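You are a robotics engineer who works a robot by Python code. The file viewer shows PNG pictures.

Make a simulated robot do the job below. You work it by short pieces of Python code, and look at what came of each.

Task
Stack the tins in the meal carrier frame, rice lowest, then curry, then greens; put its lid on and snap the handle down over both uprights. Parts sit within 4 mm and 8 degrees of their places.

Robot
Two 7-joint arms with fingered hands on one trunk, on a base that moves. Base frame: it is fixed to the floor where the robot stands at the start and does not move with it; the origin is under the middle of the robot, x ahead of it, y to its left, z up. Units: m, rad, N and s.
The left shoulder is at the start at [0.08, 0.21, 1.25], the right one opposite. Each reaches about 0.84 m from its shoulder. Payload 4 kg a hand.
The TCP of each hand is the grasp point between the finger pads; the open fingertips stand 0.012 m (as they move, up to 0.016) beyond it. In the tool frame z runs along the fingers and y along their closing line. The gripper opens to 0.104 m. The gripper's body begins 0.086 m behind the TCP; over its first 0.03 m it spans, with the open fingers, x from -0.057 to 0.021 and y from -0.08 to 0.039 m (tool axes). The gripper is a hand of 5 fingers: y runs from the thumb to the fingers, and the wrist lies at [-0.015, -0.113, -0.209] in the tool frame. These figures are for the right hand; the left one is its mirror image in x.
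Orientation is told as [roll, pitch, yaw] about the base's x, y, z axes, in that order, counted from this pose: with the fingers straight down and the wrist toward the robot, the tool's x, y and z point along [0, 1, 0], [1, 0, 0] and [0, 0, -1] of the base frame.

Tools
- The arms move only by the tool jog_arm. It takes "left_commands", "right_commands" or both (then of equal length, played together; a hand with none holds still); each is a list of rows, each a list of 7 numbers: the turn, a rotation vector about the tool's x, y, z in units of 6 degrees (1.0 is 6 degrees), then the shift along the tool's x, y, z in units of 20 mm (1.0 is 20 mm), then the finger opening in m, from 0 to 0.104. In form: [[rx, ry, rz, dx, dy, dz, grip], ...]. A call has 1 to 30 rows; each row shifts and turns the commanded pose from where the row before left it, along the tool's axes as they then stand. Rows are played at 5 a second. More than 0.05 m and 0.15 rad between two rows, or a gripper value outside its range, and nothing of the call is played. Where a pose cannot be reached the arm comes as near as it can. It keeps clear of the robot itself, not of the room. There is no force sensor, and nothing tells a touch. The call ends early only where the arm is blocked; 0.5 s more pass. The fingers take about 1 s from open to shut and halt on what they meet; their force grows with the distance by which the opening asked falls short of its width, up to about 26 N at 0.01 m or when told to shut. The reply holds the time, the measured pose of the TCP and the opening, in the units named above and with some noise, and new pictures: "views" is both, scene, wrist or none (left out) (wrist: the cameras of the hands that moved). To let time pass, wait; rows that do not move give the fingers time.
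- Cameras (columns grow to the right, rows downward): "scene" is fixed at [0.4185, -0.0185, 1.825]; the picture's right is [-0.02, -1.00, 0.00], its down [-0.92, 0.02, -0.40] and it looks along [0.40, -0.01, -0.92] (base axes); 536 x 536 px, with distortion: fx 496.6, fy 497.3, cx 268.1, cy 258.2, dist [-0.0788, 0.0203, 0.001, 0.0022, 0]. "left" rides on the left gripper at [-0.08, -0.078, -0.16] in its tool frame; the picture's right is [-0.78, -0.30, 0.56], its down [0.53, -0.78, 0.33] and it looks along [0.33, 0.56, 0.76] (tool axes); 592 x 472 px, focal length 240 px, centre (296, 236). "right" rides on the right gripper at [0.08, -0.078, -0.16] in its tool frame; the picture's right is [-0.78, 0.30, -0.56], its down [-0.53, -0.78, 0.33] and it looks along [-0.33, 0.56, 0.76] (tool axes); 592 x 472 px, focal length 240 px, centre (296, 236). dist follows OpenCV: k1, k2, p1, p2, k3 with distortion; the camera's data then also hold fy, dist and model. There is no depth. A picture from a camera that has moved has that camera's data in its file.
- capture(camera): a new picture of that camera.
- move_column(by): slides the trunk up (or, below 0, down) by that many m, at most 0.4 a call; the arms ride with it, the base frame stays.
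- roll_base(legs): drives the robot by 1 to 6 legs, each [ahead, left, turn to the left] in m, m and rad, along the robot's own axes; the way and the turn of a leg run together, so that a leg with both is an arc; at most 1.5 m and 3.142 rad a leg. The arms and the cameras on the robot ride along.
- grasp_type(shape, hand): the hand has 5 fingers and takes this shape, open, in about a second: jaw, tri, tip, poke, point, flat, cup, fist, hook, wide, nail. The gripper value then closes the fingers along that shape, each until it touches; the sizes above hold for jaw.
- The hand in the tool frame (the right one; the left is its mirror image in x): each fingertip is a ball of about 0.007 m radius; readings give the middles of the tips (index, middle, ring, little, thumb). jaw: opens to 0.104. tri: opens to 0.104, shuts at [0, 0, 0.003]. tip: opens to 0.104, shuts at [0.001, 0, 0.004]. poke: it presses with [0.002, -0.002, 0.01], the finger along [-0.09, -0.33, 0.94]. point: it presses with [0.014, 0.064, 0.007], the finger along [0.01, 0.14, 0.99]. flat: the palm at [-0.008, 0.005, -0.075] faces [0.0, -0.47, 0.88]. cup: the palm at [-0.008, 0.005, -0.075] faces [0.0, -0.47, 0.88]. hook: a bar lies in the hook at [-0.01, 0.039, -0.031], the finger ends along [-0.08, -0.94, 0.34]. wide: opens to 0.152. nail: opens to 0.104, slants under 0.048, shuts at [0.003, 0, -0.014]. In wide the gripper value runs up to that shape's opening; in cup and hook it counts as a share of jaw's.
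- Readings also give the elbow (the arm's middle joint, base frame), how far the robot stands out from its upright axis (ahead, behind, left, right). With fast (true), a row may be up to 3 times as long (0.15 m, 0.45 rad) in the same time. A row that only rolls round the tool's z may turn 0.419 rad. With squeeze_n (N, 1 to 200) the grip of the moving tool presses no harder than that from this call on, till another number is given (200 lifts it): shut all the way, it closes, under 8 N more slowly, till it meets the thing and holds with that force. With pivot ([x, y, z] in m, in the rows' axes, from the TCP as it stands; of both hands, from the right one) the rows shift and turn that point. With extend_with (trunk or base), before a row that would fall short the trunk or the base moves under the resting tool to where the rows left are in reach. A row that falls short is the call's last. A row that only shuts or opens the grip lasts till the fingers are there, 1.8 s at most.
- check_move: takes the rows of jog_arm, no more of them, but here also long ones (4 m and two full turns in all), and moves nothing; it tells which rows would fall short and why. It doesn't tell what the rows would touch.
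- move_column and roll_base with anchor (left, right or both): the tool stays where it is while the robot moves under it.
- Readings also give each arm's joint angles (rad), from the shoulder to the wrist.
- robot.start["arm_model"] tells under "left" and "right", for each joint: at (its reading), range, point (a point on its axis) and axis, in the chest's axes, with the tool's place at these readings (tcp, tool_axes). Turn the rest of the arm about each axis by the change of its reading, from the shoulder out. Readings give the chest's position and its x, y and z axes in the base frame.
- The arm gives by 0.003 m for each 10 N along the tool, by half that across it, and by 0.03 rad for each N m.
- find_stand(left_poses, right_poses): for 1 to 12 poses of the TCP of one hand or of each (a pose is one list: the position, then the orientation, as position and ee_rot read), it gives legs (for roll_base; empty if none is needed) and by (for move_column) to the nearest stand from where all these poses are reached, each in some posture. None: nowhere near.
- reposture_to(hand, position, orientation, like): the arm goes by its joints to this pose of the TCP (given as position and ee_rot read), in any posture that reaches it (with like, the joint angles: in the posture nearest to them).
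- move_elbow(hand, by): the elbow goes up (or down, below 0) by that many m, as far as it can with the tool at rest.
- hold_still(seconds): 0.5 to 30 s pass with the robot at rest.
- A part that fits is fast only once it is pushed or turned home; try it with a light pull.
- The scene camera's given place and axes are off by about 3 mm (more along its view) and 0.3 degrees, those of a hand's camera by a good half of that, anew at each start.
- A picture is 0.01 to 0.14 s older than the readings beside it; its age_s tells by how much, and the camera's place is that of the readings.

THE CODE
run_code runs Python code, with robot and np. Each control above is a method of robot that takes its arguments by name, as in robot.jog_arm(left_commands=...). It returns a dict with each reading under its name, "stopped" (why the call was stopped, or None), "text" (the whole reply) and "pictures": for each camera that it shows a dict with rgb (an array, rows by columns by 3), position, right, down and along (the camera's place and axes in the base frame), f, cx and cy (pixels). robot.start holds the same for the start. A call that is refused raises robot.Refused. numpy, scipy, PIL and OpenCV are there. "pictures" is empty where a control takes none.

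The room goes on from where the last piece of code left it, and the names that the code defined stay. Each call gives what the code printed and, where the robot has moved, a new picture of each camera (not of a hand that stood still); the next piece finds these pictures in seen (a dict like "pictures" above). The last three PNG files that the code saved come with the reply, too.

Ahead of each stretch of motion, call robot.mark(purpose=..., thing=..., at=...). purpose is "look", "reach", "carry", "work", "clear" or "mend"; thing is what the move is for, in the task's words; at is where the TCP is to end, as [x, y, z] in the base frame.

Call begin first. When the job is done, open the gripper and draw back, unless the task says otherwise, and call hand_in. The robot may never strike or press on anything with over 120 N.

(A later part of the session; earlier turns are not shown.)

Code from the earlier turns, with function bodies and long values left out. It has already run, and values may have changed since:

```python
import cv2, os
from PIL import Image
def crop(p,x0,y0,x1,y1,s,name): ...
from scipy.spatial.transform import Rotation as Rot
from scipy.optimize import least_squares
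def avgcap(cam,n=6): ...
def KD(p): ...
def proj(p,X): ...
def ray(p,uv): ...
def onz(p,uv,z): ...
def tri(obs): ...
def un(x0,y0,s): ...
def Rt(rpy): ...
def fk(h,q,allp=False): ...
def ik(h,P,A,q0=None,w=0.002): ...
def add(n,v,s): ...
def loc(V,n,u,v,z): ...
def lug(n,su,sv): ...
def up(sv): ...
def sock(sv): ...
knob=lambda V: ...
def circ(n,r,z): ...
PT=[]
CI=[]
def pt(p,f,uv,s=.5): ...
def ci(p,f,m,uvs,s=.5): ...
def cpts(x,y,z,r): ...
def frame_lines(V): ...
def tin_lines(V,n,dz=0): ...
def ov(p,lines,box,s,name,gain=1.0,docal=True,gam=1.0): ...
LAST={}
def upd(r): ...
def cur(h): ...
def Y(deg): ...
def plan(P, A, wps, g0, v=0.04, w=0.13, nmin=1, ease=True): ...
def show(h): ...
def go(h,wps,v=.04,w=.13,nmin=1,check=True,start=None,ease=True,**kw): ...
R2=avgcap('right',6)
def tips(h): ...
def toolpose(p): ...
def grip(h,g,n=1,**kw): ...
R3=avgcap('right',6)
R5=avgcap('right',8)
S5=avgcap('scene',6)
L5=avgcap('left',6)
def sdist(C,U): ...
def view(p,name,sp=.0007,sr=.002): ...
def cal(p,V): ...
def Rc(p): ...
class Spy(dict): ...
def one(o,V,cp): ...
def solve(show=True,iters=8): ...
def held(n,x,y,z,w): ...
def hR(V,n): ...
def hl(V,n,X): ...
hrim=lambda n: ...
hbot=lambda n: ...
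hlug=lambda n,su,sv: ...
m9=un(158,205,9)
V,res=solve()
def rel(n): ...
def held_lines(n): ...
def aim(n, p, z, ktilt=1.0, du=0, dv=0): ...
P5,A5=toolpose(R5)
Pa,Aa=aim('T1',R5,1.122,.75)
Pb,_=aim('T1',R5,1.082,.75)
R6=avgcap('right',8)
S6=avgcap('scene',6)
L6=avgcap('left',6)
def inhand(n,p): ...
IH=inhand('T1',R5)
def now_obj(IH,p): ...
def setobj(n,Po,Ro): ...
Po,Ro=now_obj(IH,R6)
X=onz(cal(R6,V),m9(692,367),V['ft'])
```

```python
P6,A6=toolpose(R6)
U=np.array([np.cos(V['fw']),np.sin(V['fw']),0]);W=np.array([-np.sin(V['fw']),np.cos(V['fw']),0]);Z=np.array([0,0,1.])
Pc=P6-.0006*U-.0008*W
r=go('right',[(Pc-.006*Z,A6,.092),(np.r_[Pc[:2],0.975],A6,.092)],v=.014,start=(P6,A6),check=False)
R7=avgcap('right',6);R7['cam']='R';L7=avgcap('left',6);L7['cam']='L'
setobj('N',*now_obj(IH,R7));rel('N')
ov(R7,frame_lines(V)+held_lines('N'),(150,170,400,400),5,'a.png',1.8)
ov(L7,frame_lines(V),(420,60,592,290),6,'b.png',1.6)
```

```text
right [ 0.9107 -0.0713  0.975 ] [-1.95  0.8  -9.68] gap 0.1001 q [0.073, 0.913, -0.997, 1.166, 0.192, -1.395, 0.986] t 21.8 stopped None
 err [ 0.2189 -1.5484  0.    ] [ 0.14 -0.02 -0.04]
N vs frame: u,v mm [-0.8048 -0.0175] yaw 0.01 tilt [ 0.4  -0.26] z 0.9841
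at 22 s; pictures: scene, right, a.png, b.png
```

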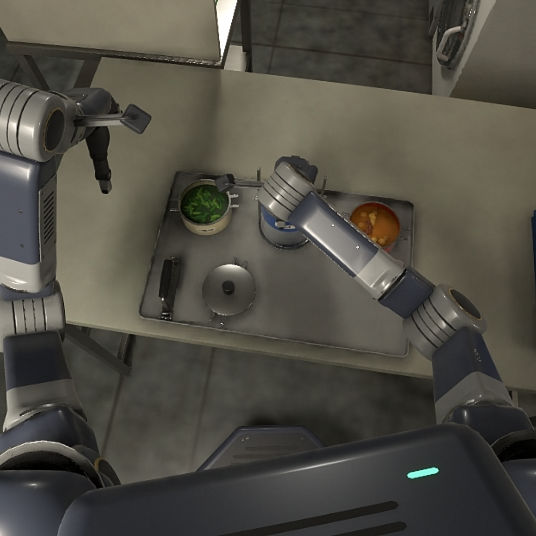

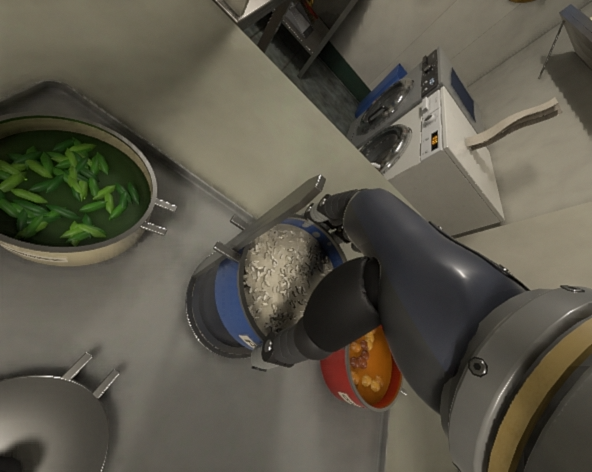

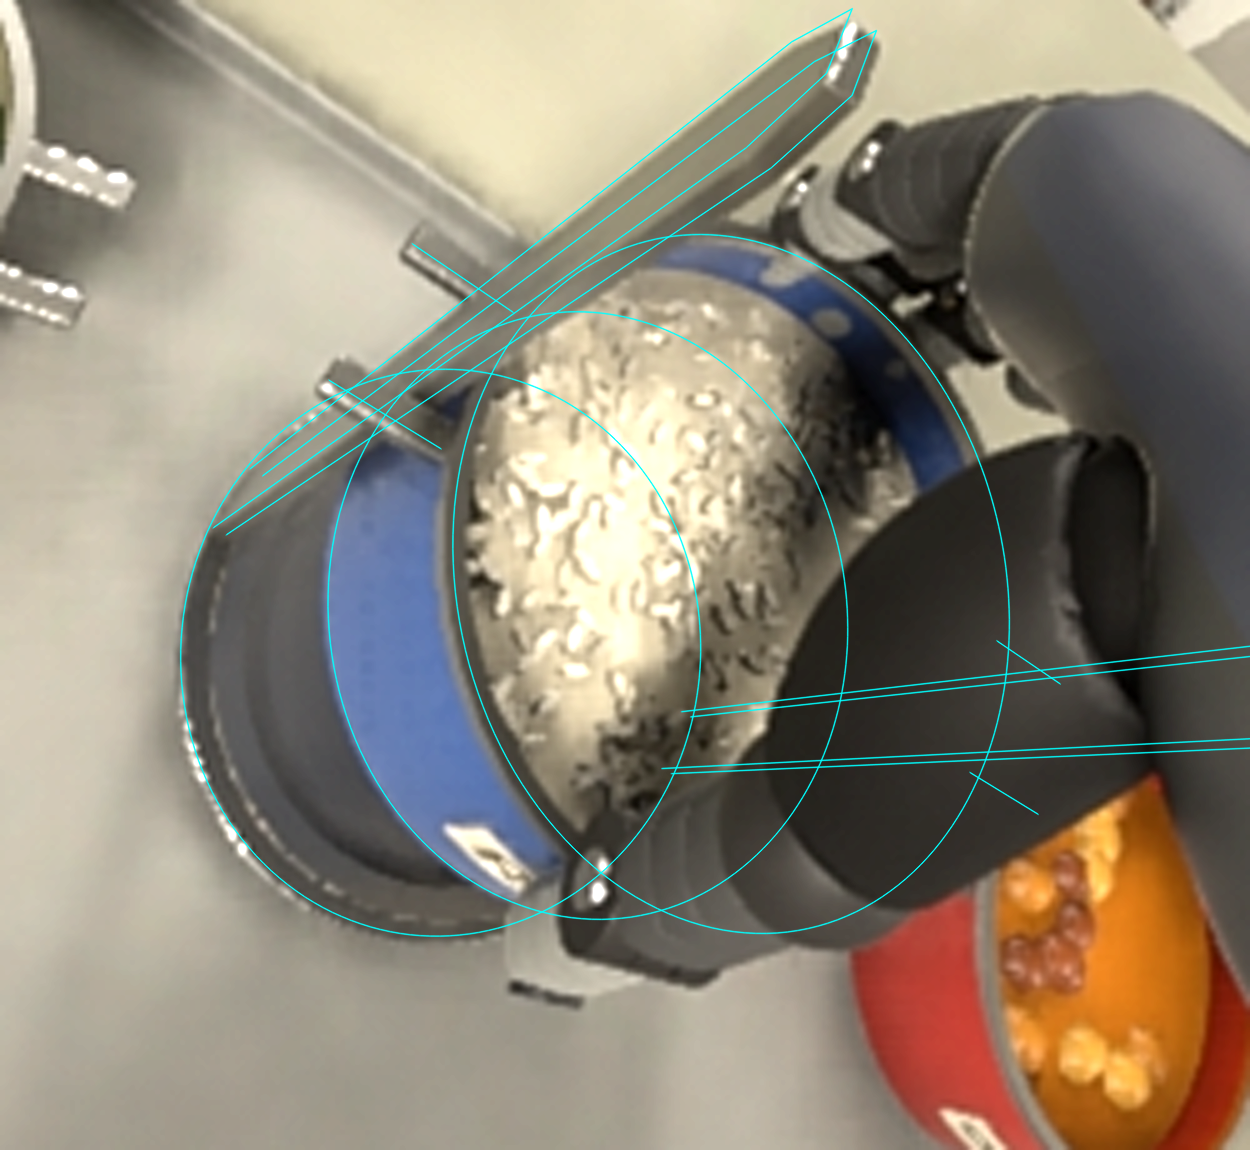

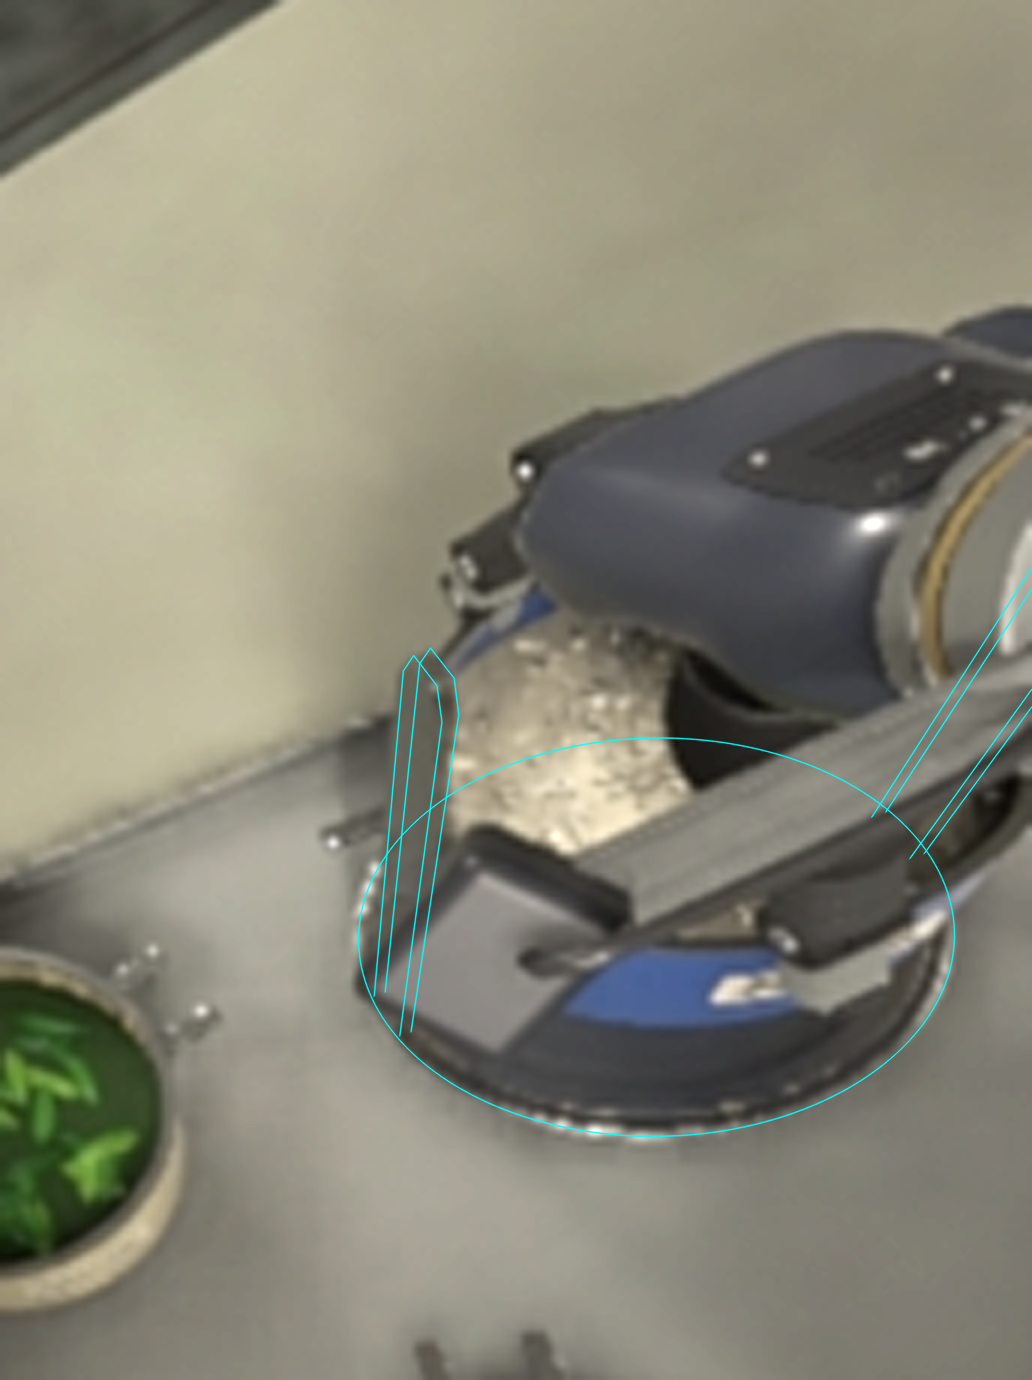

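```python
P7,A7=toolpose(R7)
Pd=np.r_[(P7+.0005*U)[:2],0.9105]
r=go('right',[(Pd+.012*Z,A7,.092),(Pd,A7,.092)],v=.013,start=(P7,A7),check=False)
print(LAST['right_fingertips'])
R8=avgcap('right',6);R8['cam']='R'
setobj('N',*now_obj(IH,R8));rel('N')
ov(R8,frame_lines(V)+held_lines('N'),(180,170,400,400),5,'a.png',1.8)
def side(ps,box,s,name,gain=1.6):
    x0,y0,x1,y1=box;Image.fromarray(np.clip(cv2.resize(np.hstack([p['rgb'][y0:y1,x0:x1] for p in ps]),None,fx=s,fy=s,interpolation=cv2.INTER_CUBIC)*gain,0,255).astype(np.uint8)).save(name)
side([R7,R8],(190,190,360,390),4.5,'b.png')
```

```text
right [ 0.9122 -0.0711  0.9122] [-1.89  0.34 -9.68] gap 0.1002 q [0.052, 0.84, -1.033, 1.037, 0.133, -1.227, 1.038] t 23.7 stopped None
 err [ 1.145  -0.4899  1.7   ] [ 0.12 -0.48 -0.07]
[[0.0059, 0.0605, 0.0014], [-0.0109, 0.0611, 0.0046], [-0.0268, 0.0578, 0.001], [-0.0429, 0.0566, -0.0174], [-0.0001, -0.0582, 0.0004]]
N vs frame: u,v mm [-0.0948 -0.6311] yaw -0.12 tilt [ 0.5 -0.6] z 0.9222
at 24 s; pictures: scene, right, a.png, b.png
```

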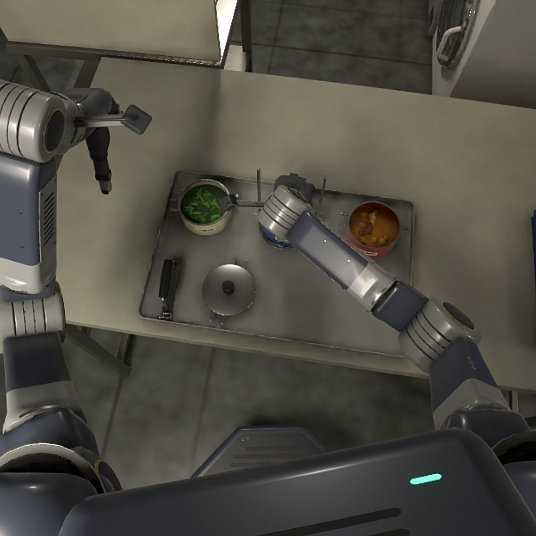

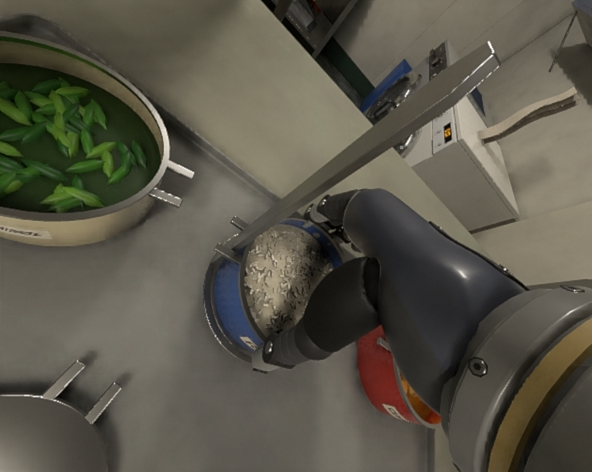

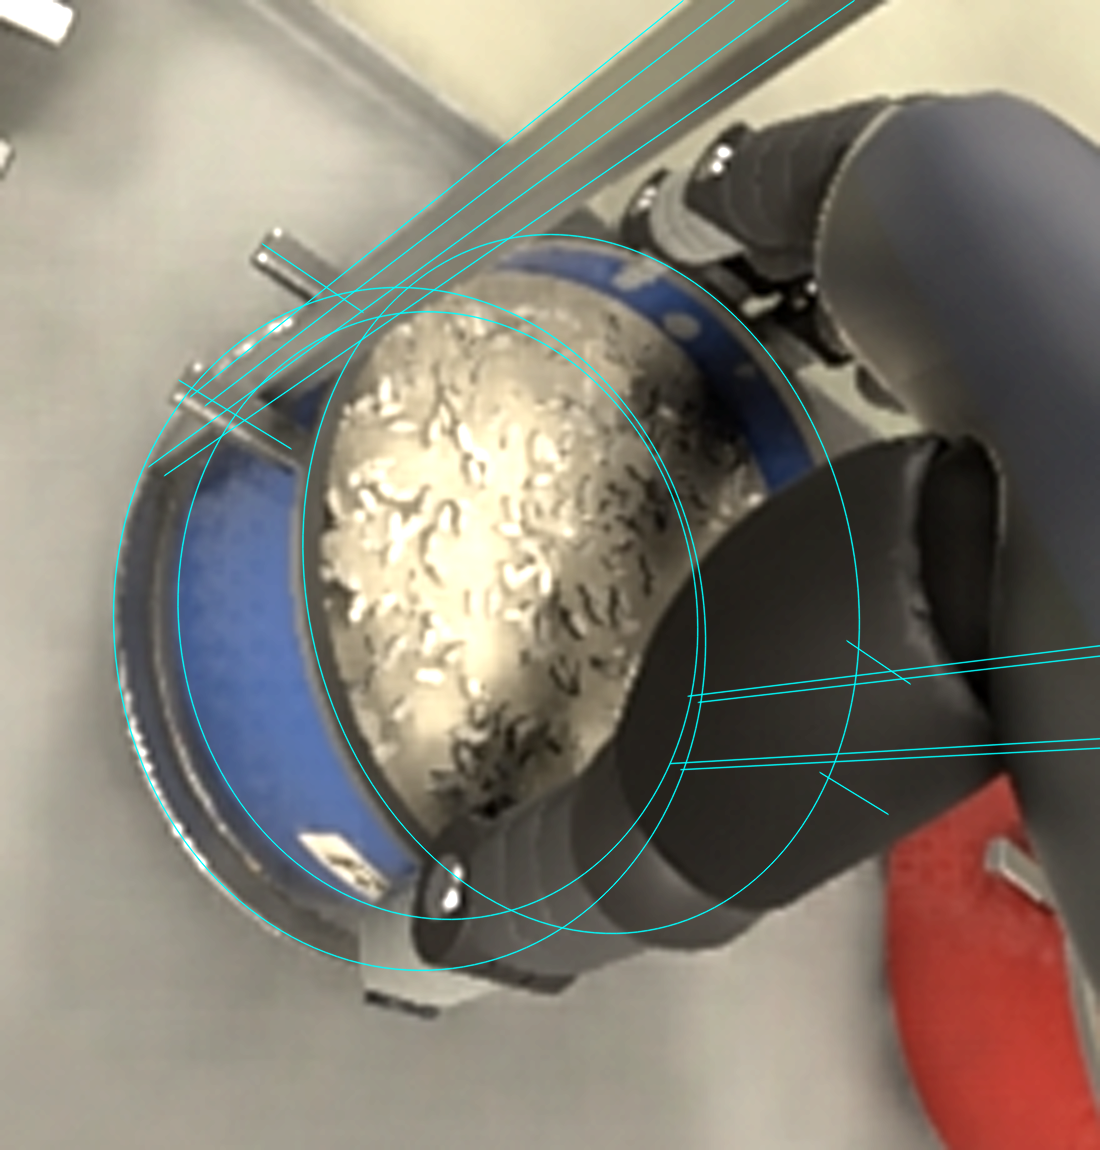

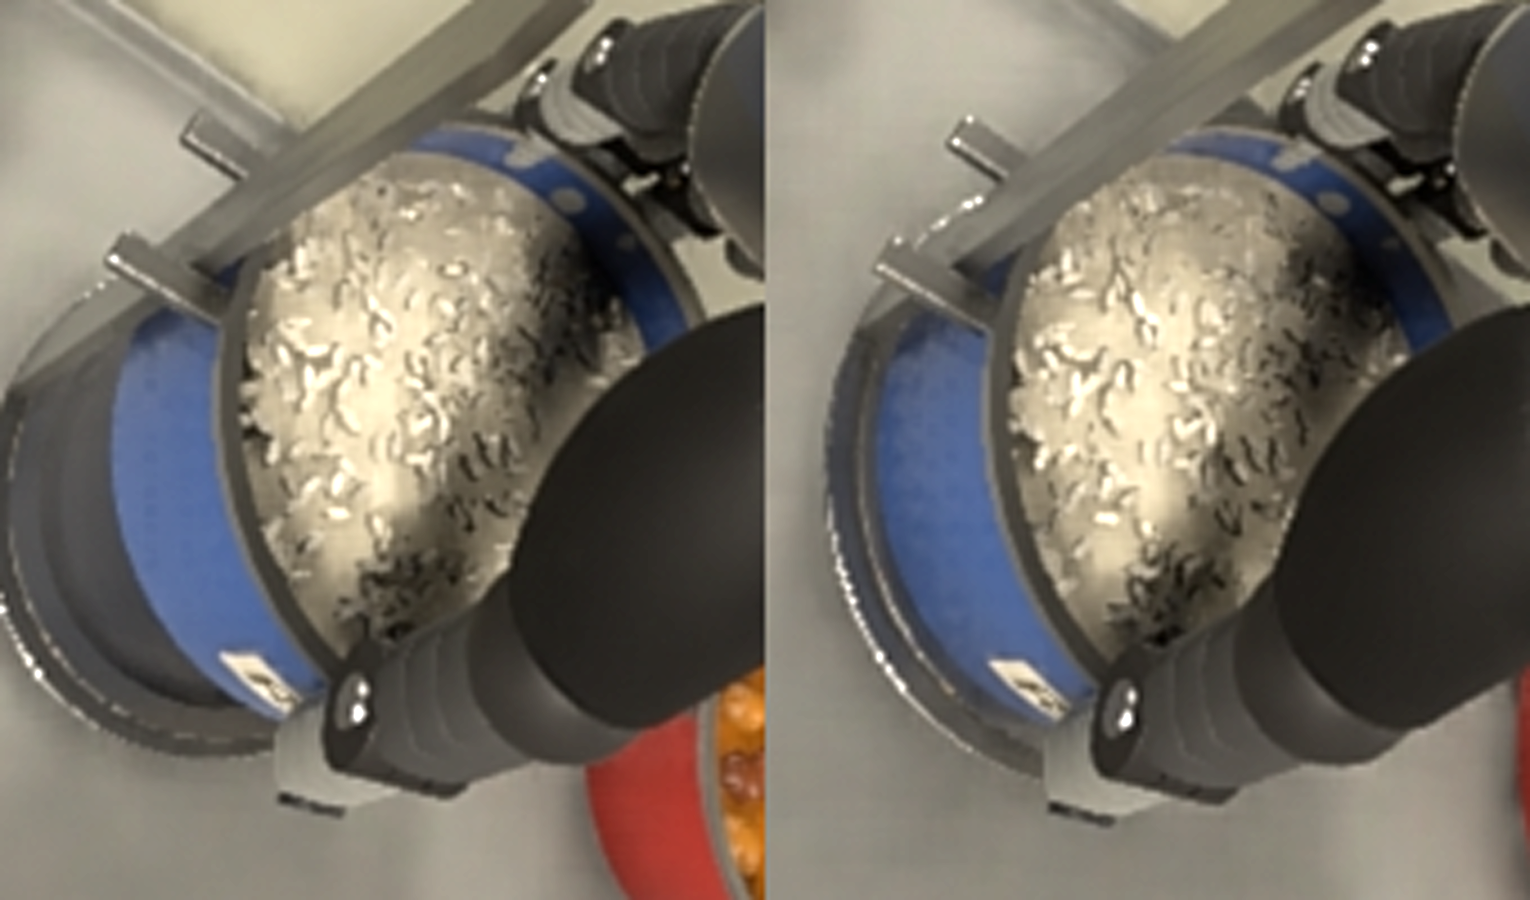

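```python
P8,A8=toolpose(R8)
robot.mark(purpose="clear",thing="rice tin",at=[float(P8[0]),float(P8[1]),1.09])
r=grip('right',.128,3)
R9=avgcap('right',4);R9['cam']='R'
P9,A9=toolpose(R9)
OFF=.005
Ac=Y(np.degrees(V['cw']));Pg=np.array([V['cx'],V['cy'],0.905])+OFF*Ac[:,0]
robot.mark(purpose="reach",thing="curry tin",at=[float(x) for x in Pg])
wp=[(P9+.06*Z,A9,.13),(P9+.15*Z,A9,.132),(np.r_[(P9-.035*W)[:2],1.098],Y(-11),.132),(np.r_[(P9-.12*W)[:2],1.092],Y(-14),.132),(Pg+.12*Z,Ac,.132),(Pg+.045*Z,Ac,.132)]
r=go('right',wp,v=.035,start=(P9,A9))
R10=avgcap('right',6);R10['cam']='R';S10=avgcap('scene',6);S10['cam']='S';L10=avgcap('left',6);L10['cam']='L'
ov(R10,tin_lines(V,'c')+[cpts(V['cx'],V['cy'],V['zb'],V['rb'])],(180,220,340,380),7,'a.png',1.6)
V.update(Nx=V['fx'],Ny=V['fy'],Nz=.9215,Nw=V['fw'],N_a=0,N_b=0)
ov(L10,frame_lines(V)+held_lines('N'),(440,140,592,270),8,'b.png',1.6)
ov(S10,frame_lines(V)+held_lines('N'),(230,150,370,270),8,'c.png',1.4)
```

```text
right [ 0.9125 -0.0694  0.9102] [-2.01  0.86 -9.51] gap 0.1282 q [0.051, 0.838, -1.033, 1.033, 0.136, -1.225, 1.037] t 25.3 stopped None
[[0.0064, 0.0706, -0.004], [-0.0109, 0.0702, -0.0029], [-0.0268, 0.0721, -0.0076], [-0.0432, 0.0679, -0.028], [-0.0018, -0.071, -0.0054]]
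15 rows; check: every row is in reach
right fingertips at the last pose, as now bent (base frame): [[0.95, -0.265, 0.953], [0.946, -0.282, 0.952], [0.943, -0.297, 0.956], [0.934, -0.312, 0.977], [0.812, -0.234, 0.954]]
right [ 0.8815 -0.2521  0.949 ] [  0.     0.   -16.04] gap 0.1303 q [0.627, 0.654, -1.037, 1.461, 0.141, -1.299, 0.728] t 28.7 stopped None
 err [-0.8496 -1.3571 -1.    ] [ 0.    0.   -0.02]
Traceback (most recent call last):
  File "code17", line 3, in held_lines
    L=[hrim(n)(V),hbot(n)(V)]
       ~~~~~~~^^^
  File "code16", line 52, in <lambda>
    hrim=lambda n:(lambda V:hl(V,n,cpts(0,0,0,V['rr'])))
                            ~~^^^^^^^^^^^^^^^^^^^^^^^^^
  File "code16", line 51, in hl
    def hl(V,n,X): return np.array(X)@hR(V,n).T+[V[n+'x'],V[n+'y'],V[n+'z']]
                                      ~~^^^^^
  File "code16", line 50, in hR
    def hR(V,n): return cv2.Rodrigues(np.array([0,0,V[n+'w']]))[0]@cv2.Rodrigues(np.array([V[n+'_a'],V[n+'_b'],0]))[0]
                                                                   ~~~~~~~~~~~~~^^^^^^^^^^^^^^^^^^^^^^^^^^^^^^^^^^^
cv2.error: OpenCV(4.12.0) /io/opencv/modules/calib3d/src/calibration_base.cpp:151: error: (-210:Unsupported format or combination of formats) The matrices must have 32f or 64f data type in function 'Rodrigues'
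at 29 s; pictures: scene, right, a.png
```

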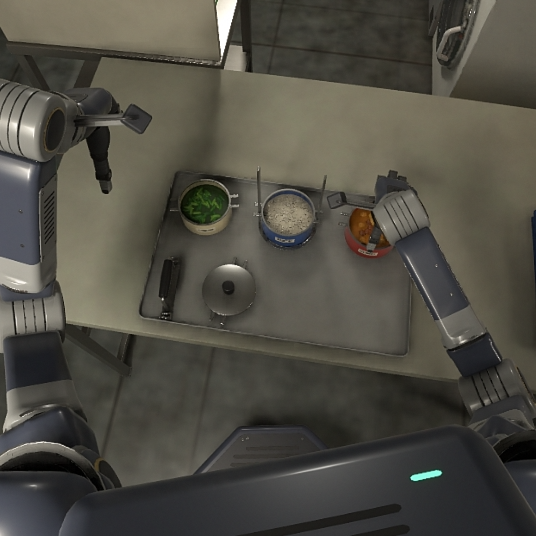

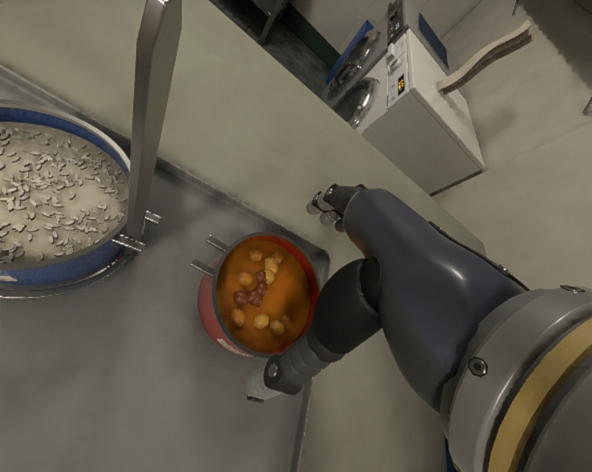

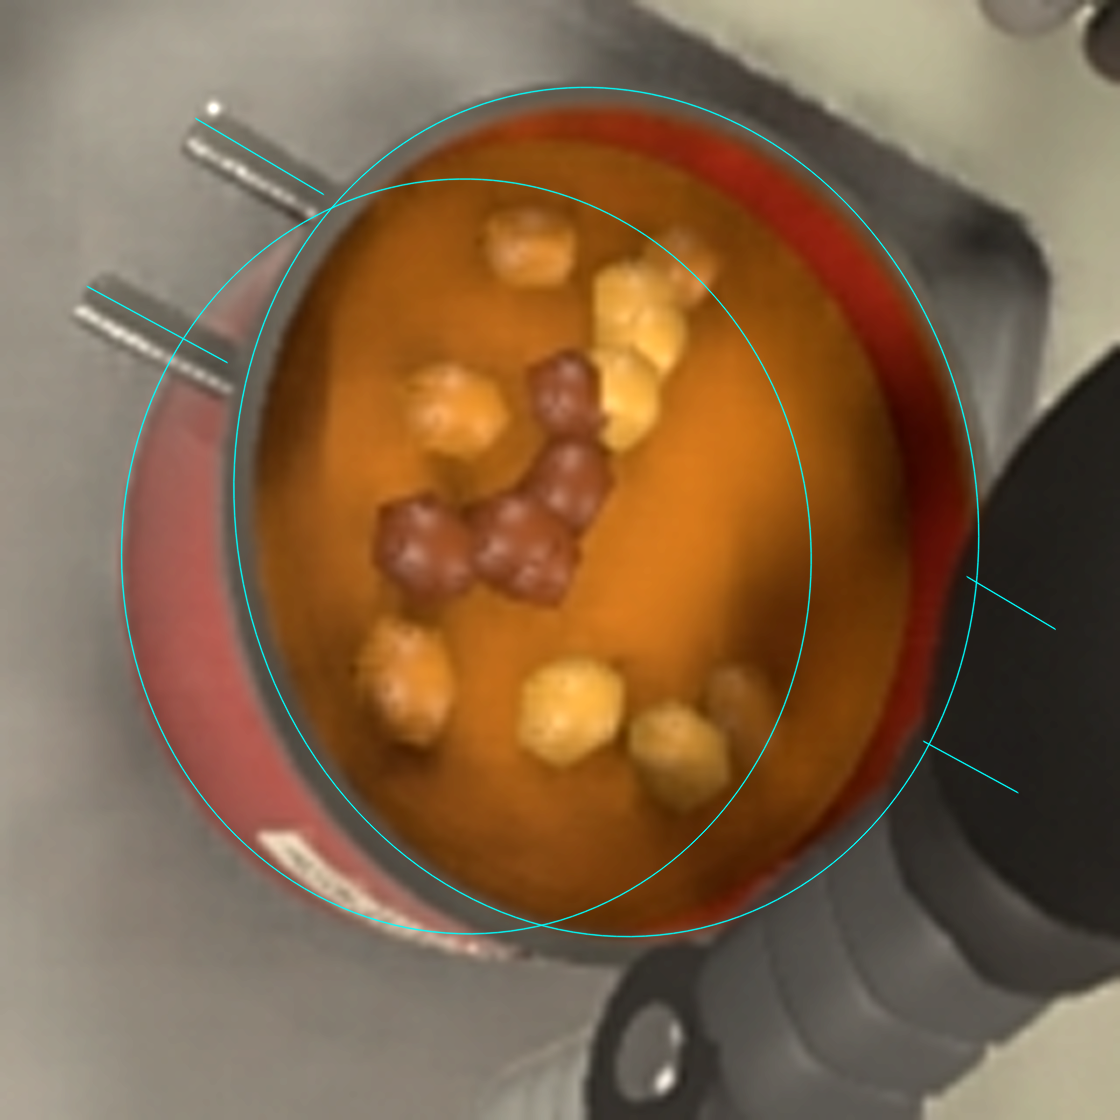

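```python
V.update(Nx=V['fx'],Ny=V['fy'],Nz=.9215,Nw=V['fw'],N_a=0.,N_b=0.)
ov(L10,frame_lines(V)+held_lines('N'),(440,140,592,270),8,'b.png',1.6)
ov(S10,frame_lines(V)+held_lines('N'),(230,150,370,270),8,'c.png',1.4)
ov(R10,frame_lines(V)+held_lines('N'),(0,0,220,310),5,'a.png',1.6)
```

```text
at 29 s; pictures: b.png, c.png, a.png
```

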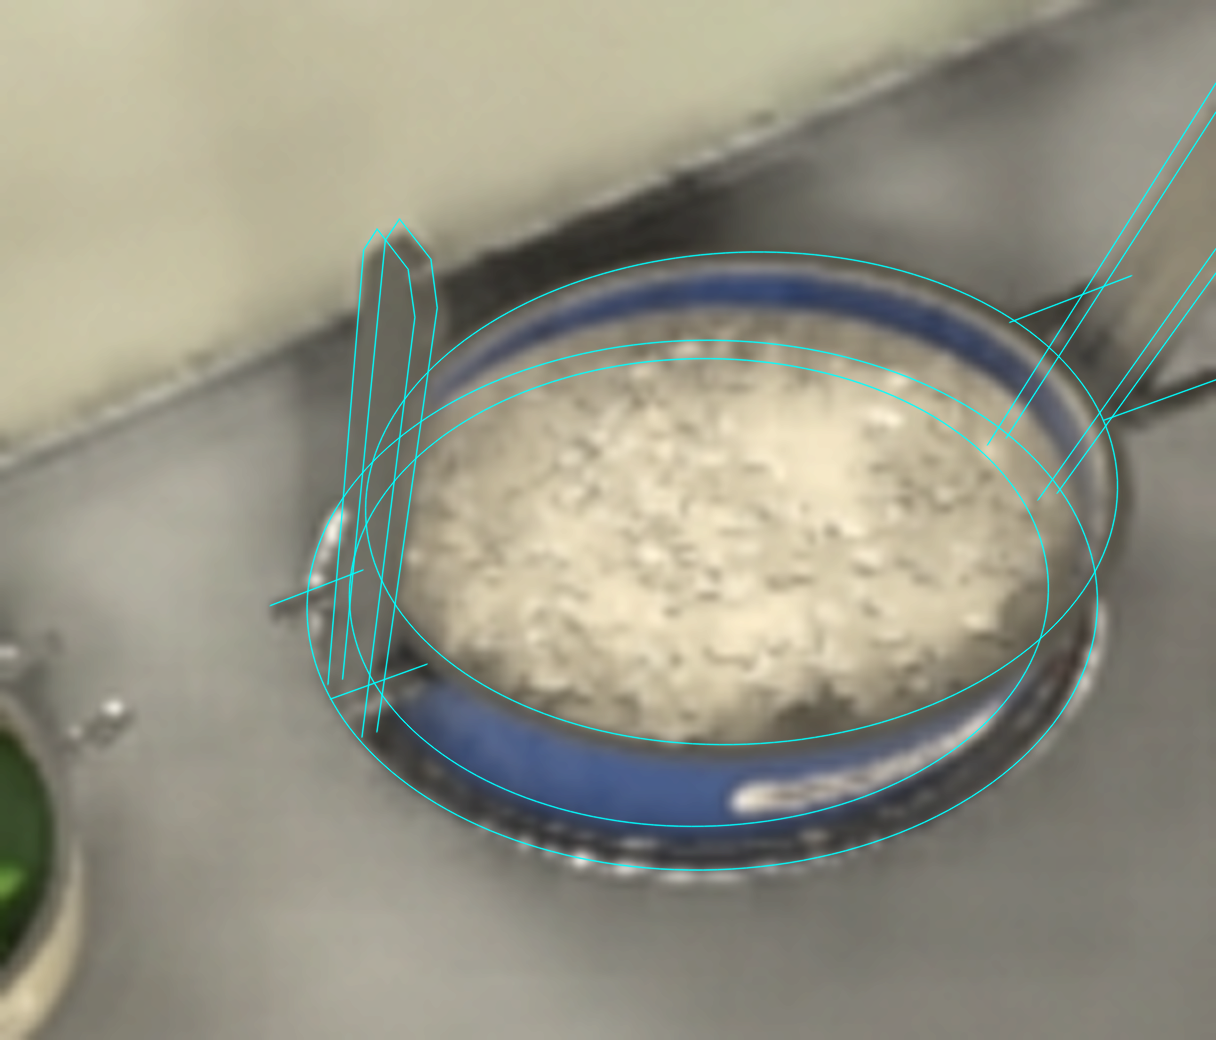

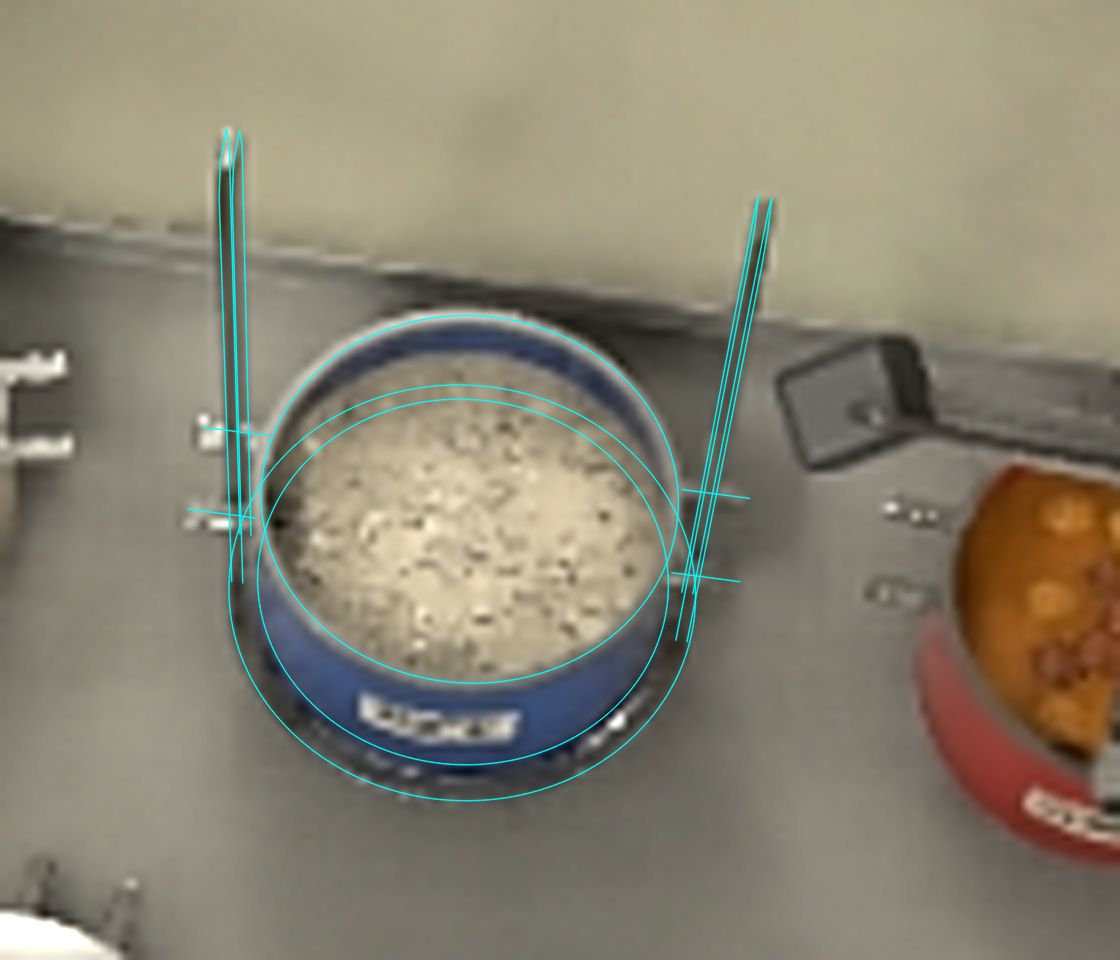

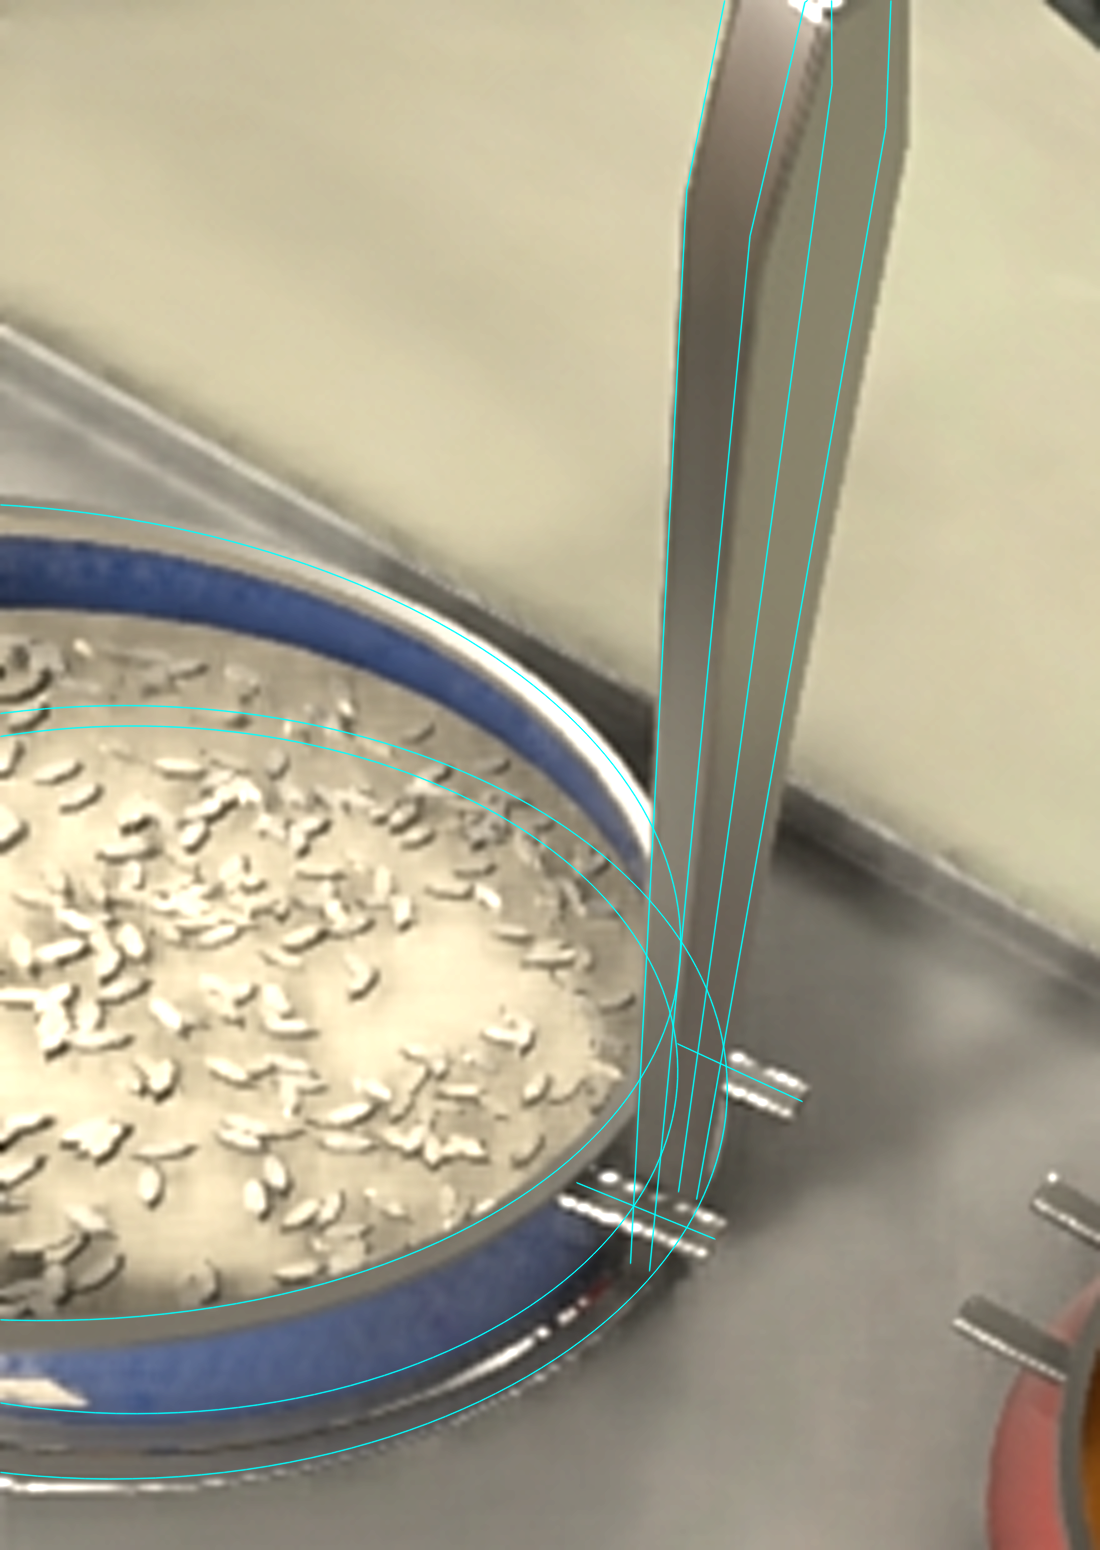

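```python
UT=.002
P10,A10=toolpose(R10)
Pg=np.array([V['cx']-.0007,V['cy'],0.905])+OFF*Ac[:,0]
r=go('right',[(Pg+.02*Z,Ac,.132),(Pg,Ac,.128)],v=.02,start=(P10,A10),check=False)
r=grip('right',.091,3)
R11=avgcap('right',6);R11['cam']='R'
side([R3,R11],(190,190,360,390),4.5,'b.png')
```

```text
right [ 0.8813 -0.2504  0.9039] [  0.     0.   -16.04] gap 0.1283 q [0.63, 0.602, -1.072, 1.368, 0.094, -1.175, 0.756] t 30.0 stopped None
 err [-0.3496  0.3429 -1.1   ] [ 0.    0.   -0.02]
right [ 0.8832 -0.2498  0.9069] [  0.11  -0.52 -16.04] gap 0.1077 q [0.634, 0.6, -1.072, 1.375, 0.087, -1.171, 0.757] t 32.1 stopped None
[[0.0065, 0.0612, 0.003], [-0.0115, 0.0599, 0.0031], [-0.0269, 0.0559, 0.0006], [-0.0436, 0.0555, -0.0182], [0.001, -0.0623, -0.0004]]
at 32 s; pictures: scene, right, b.png
```

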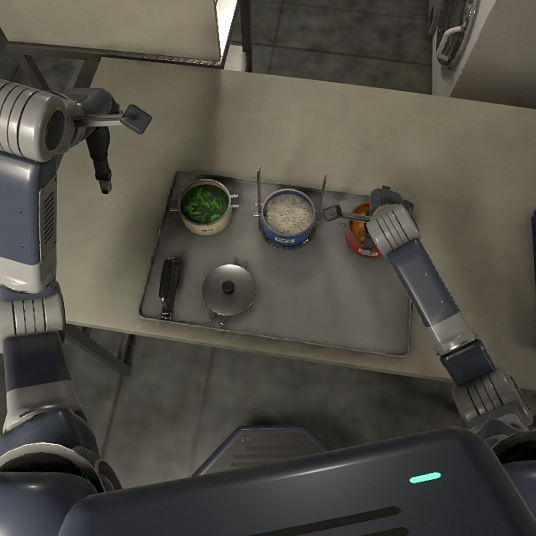

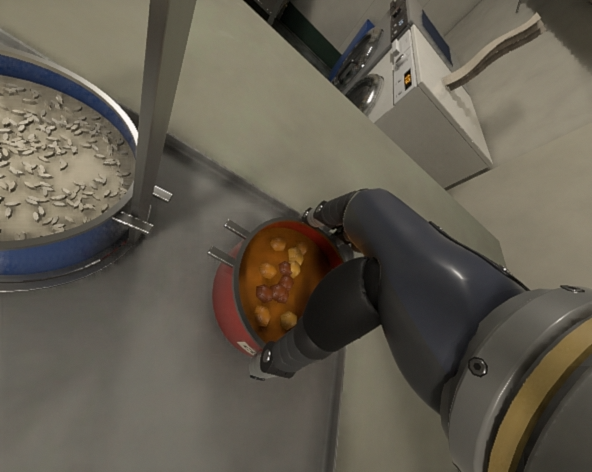

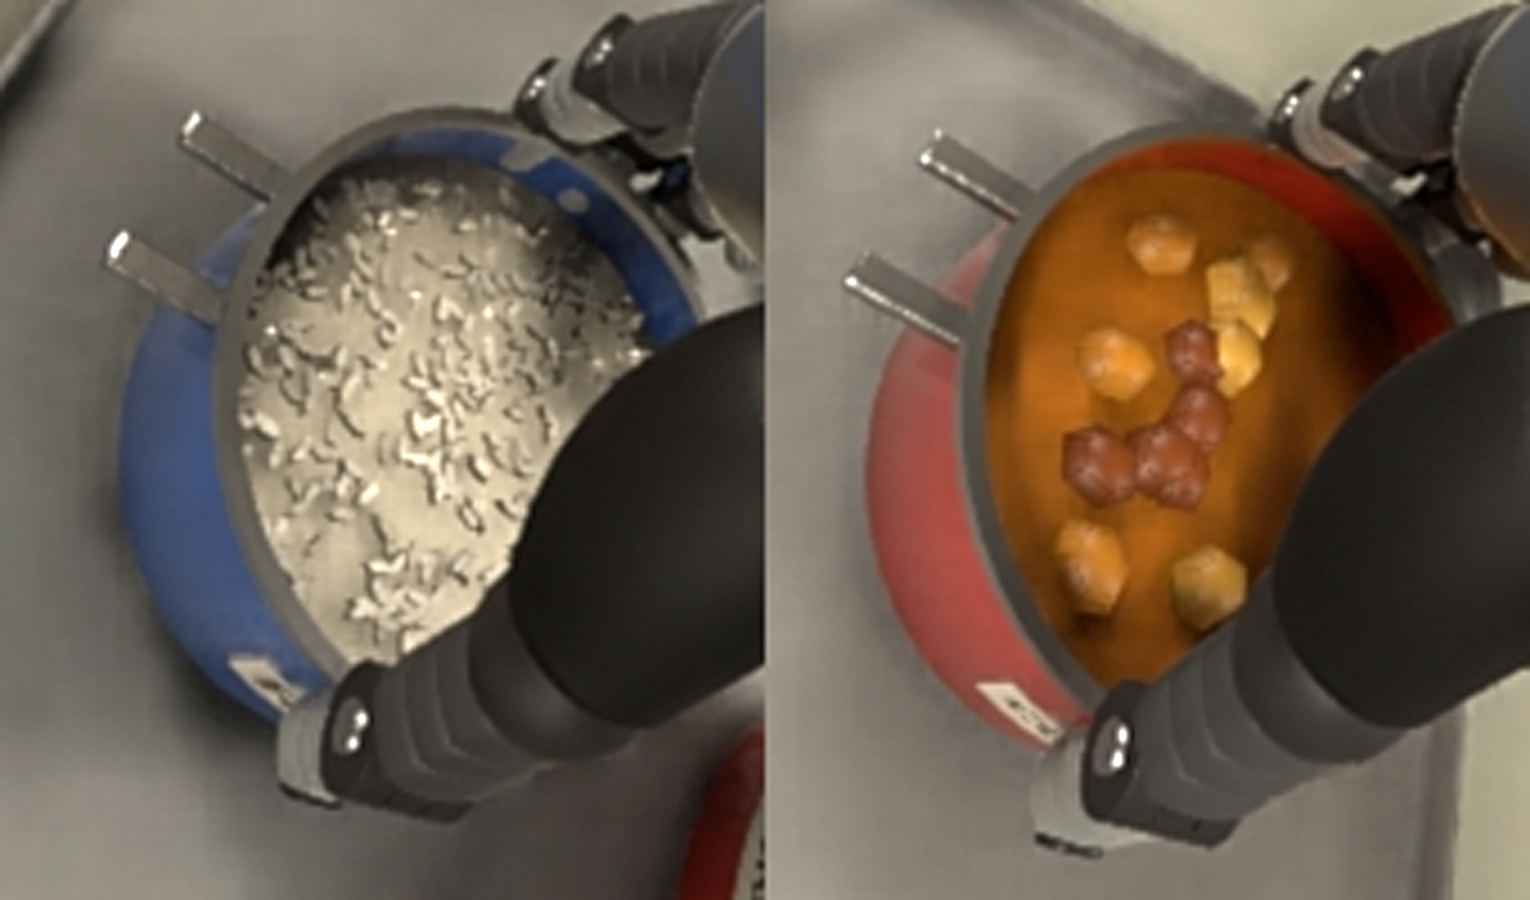

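```python
Af=Y(np.degrees(V['fw']));Pf=loc(V,'f',0,OFF,0.96)
robot.mark(purpose="carry",thing="curry tin",at=[float(x) for x in Pf])
r=go('right',[(Pg+.03*Z,Ac,.091)],v=.012,start=(Pg,Ac),check=False)
print(LAST['right_fingertips'])
R12=avgcap('right',6);R12['cam']='R'
side([R11,R12],(190,190,360,390),4.5,'b.png')
```

```text
right [ 0.8823 -0.2516  0.9343] [  0.29  -0.17 -16.21] gap 0.0929 q [0.627, 0.632, -1.044, 1.438, 0.12, -1.26, 0.742] t 33.4 stopped None
 err [ 0.6504 -0.8571 -0.7   ] [ 0.23 -0.24 -0.2 ]
[[0.0061, 0.0488, 0.0059], [-0.0111, 0.0524, 0.0041], [-0.0271, 0.0531, 0.0001], [-0.0433, 0.0516, -0.0162], [-0.0002, -0.053, 0.0032]]
at 33 s; pictures: scene, right, b.png
```

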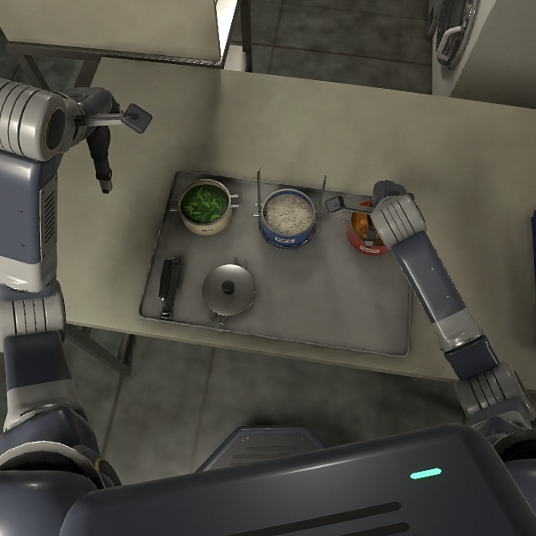

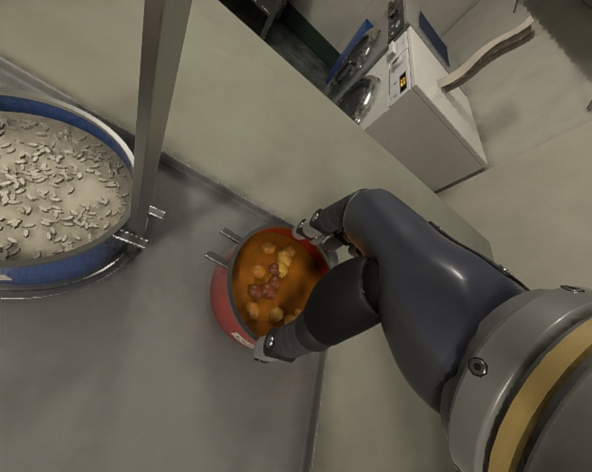

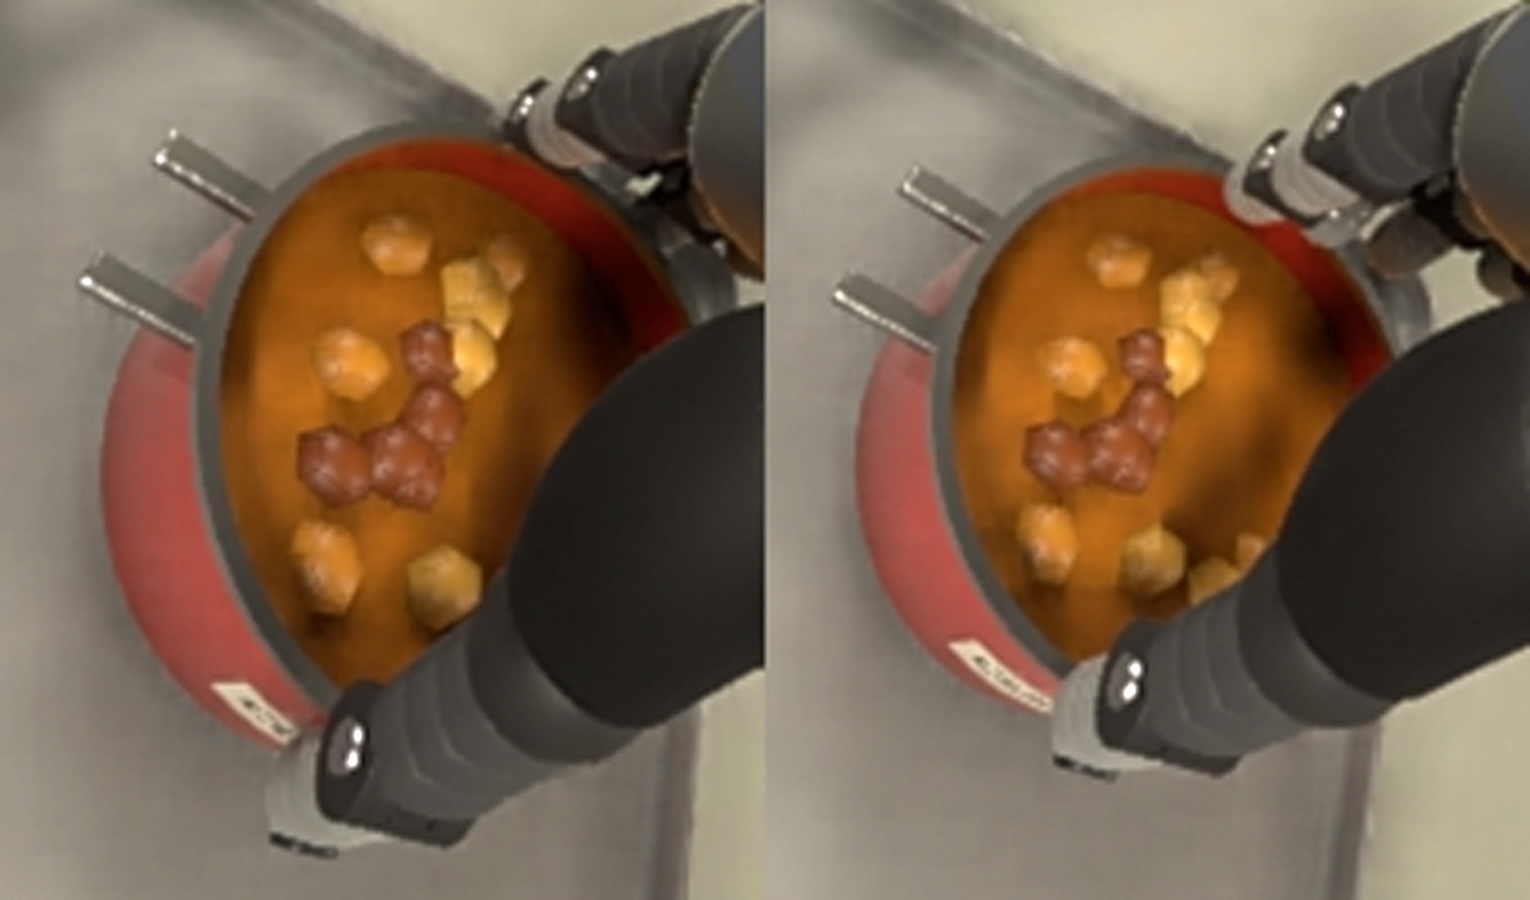

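```python
def fit_tin(p,m,rim,lugs,bot,sv=1,level=False,Vc=None):
    q=cal(p,V);P,A=toolpose(p)
    w0=np.arctan2(A[1,1],A[0,1])
    def f(x):
        Vv=dict(V);Vv.update(Nx=x[0],Ny=x[1],Nz=x[2],Nw=x[3],N_a=x[4],N_b=x[5])
        r=[sdist(proj(q,hrim('N')(Vv)),np.array([m(*u) for u in rim])),sdist(proj(q,hbot('N')(Vv)),np.array([m(*u) for u in bot]))]
        r+=[proj(q,hlug('N',su,sv)(Vv))[0]-m(*u) for su,u in zip((1,-1),lugs)]
        r.append(x[4:]*(1e4 if level else 10))
        return np.concatenate(r)
    r=least_squares(f,[P[0],P[1],P[2]+.01,w0,0,0],x_scale=.002);x=r.x
    V.update(Nx=x[0],Ny=x[1],Nz=x[2],Nw=x[3],N_a=x[4],N_b=x[5]);ih=inhand('N',p)
    print('world',x[:3],np.degrees(x[3:]).round(2),'in tool mm',ih[0]*1e3,'rms',np.sqrt(np.mean(r.fun**2)).round(2),'tcp',P);return ih
ms1=un(190,190,4.5);ms2=lambda u,v:ms1(u-765,v)
for lv in (False,True):
    fit_tin(R3,ms1,[(228,370),(245,270),(290,190),(360,135),(440,115),(520,125),(620,200),(685,285),(238,480),(280,590),(335,665)],[(187,125),(113,245)],[(118,450),(145,325),(205,250),(145,570),(215,665),(275,718)],level=lv)
    fit_tin(R11,ms1,[(205,400),(225,290),(275,205),(350,148),(440,130),(520,145),(620,220),(680,305),(215,500),(255,610),(320,700)],[(163,148),(90,268)],[(100,470),(125,350),(190,265),(125,590),(200,690),(275,745)],level=lv)
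    fit_tin(R12,ms2,[(942,400),(962,295),(1010,220),(1080,172),(1160,158),(1230,170),(1340,255),(1385,340),(955,510),(1000,610),(1055,670)],[(908,180),(843,285)],[(855,465),(880,360),(930,290),(885,585),(960,670),(1040,712)],level=lv)
side([R3,R11],(235,310,335,395),8,'a.png',2.2);side([R3,R11],(285,180,375,270),8,'b.png',2.2)
ov(R12,held_lines('N')+tips('right'),(190,190,370,390),6,'c.png',1.6)
```

```text
world [ 0.7394 -0.1728  0.9139] [78.51  0.15  0.26] in tool mm [-8.4132  3.944  -8.116 ] rms 0.56 tcp [ 0.7304 -0.1751  0.9058]
world [ 0.8805 -0.2562  0.9154] [-15.9    0.49  -1.18] in tool mm [-7.2143 -0.4977 -7.6998] rms 0.49 tcp [ 0.883  -0.2494  0.9078]
world [ 0.8878 -0.2612  0.9164] [-16.53  -0.26  -0.89] in tool mm [-9.1894  6.9738 19.3043] rms 0.63 tcp [ 0.8836 -0.2505  0.9357]
world [ 0.7394 -0.1728  0.9138] [78.41  0.    0.  ] in tool mm [-8.4338  3.9402 -8.0034] rms 0.57 tcp [ 0.7304 -0.1751  0.9058]
world [ 0.8807 -0.2561  0.9158] [-15.9  -0.   -0. ] in tool mm [-7.018  -0.3103 -8.1093] rms 0.63 tcp [ 0.883  -0.2494  0.9078]
world [ 0.8879 -0.2611  0.9167] [-16.29  -0.    -0.  ] in tool mm [-9.1244  7.0785 19.0125] rms 0.7 tcp [ 0.8836 -0.2505  0.9357]
at 33 s; pictures: a.png, b.png, c.png
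```

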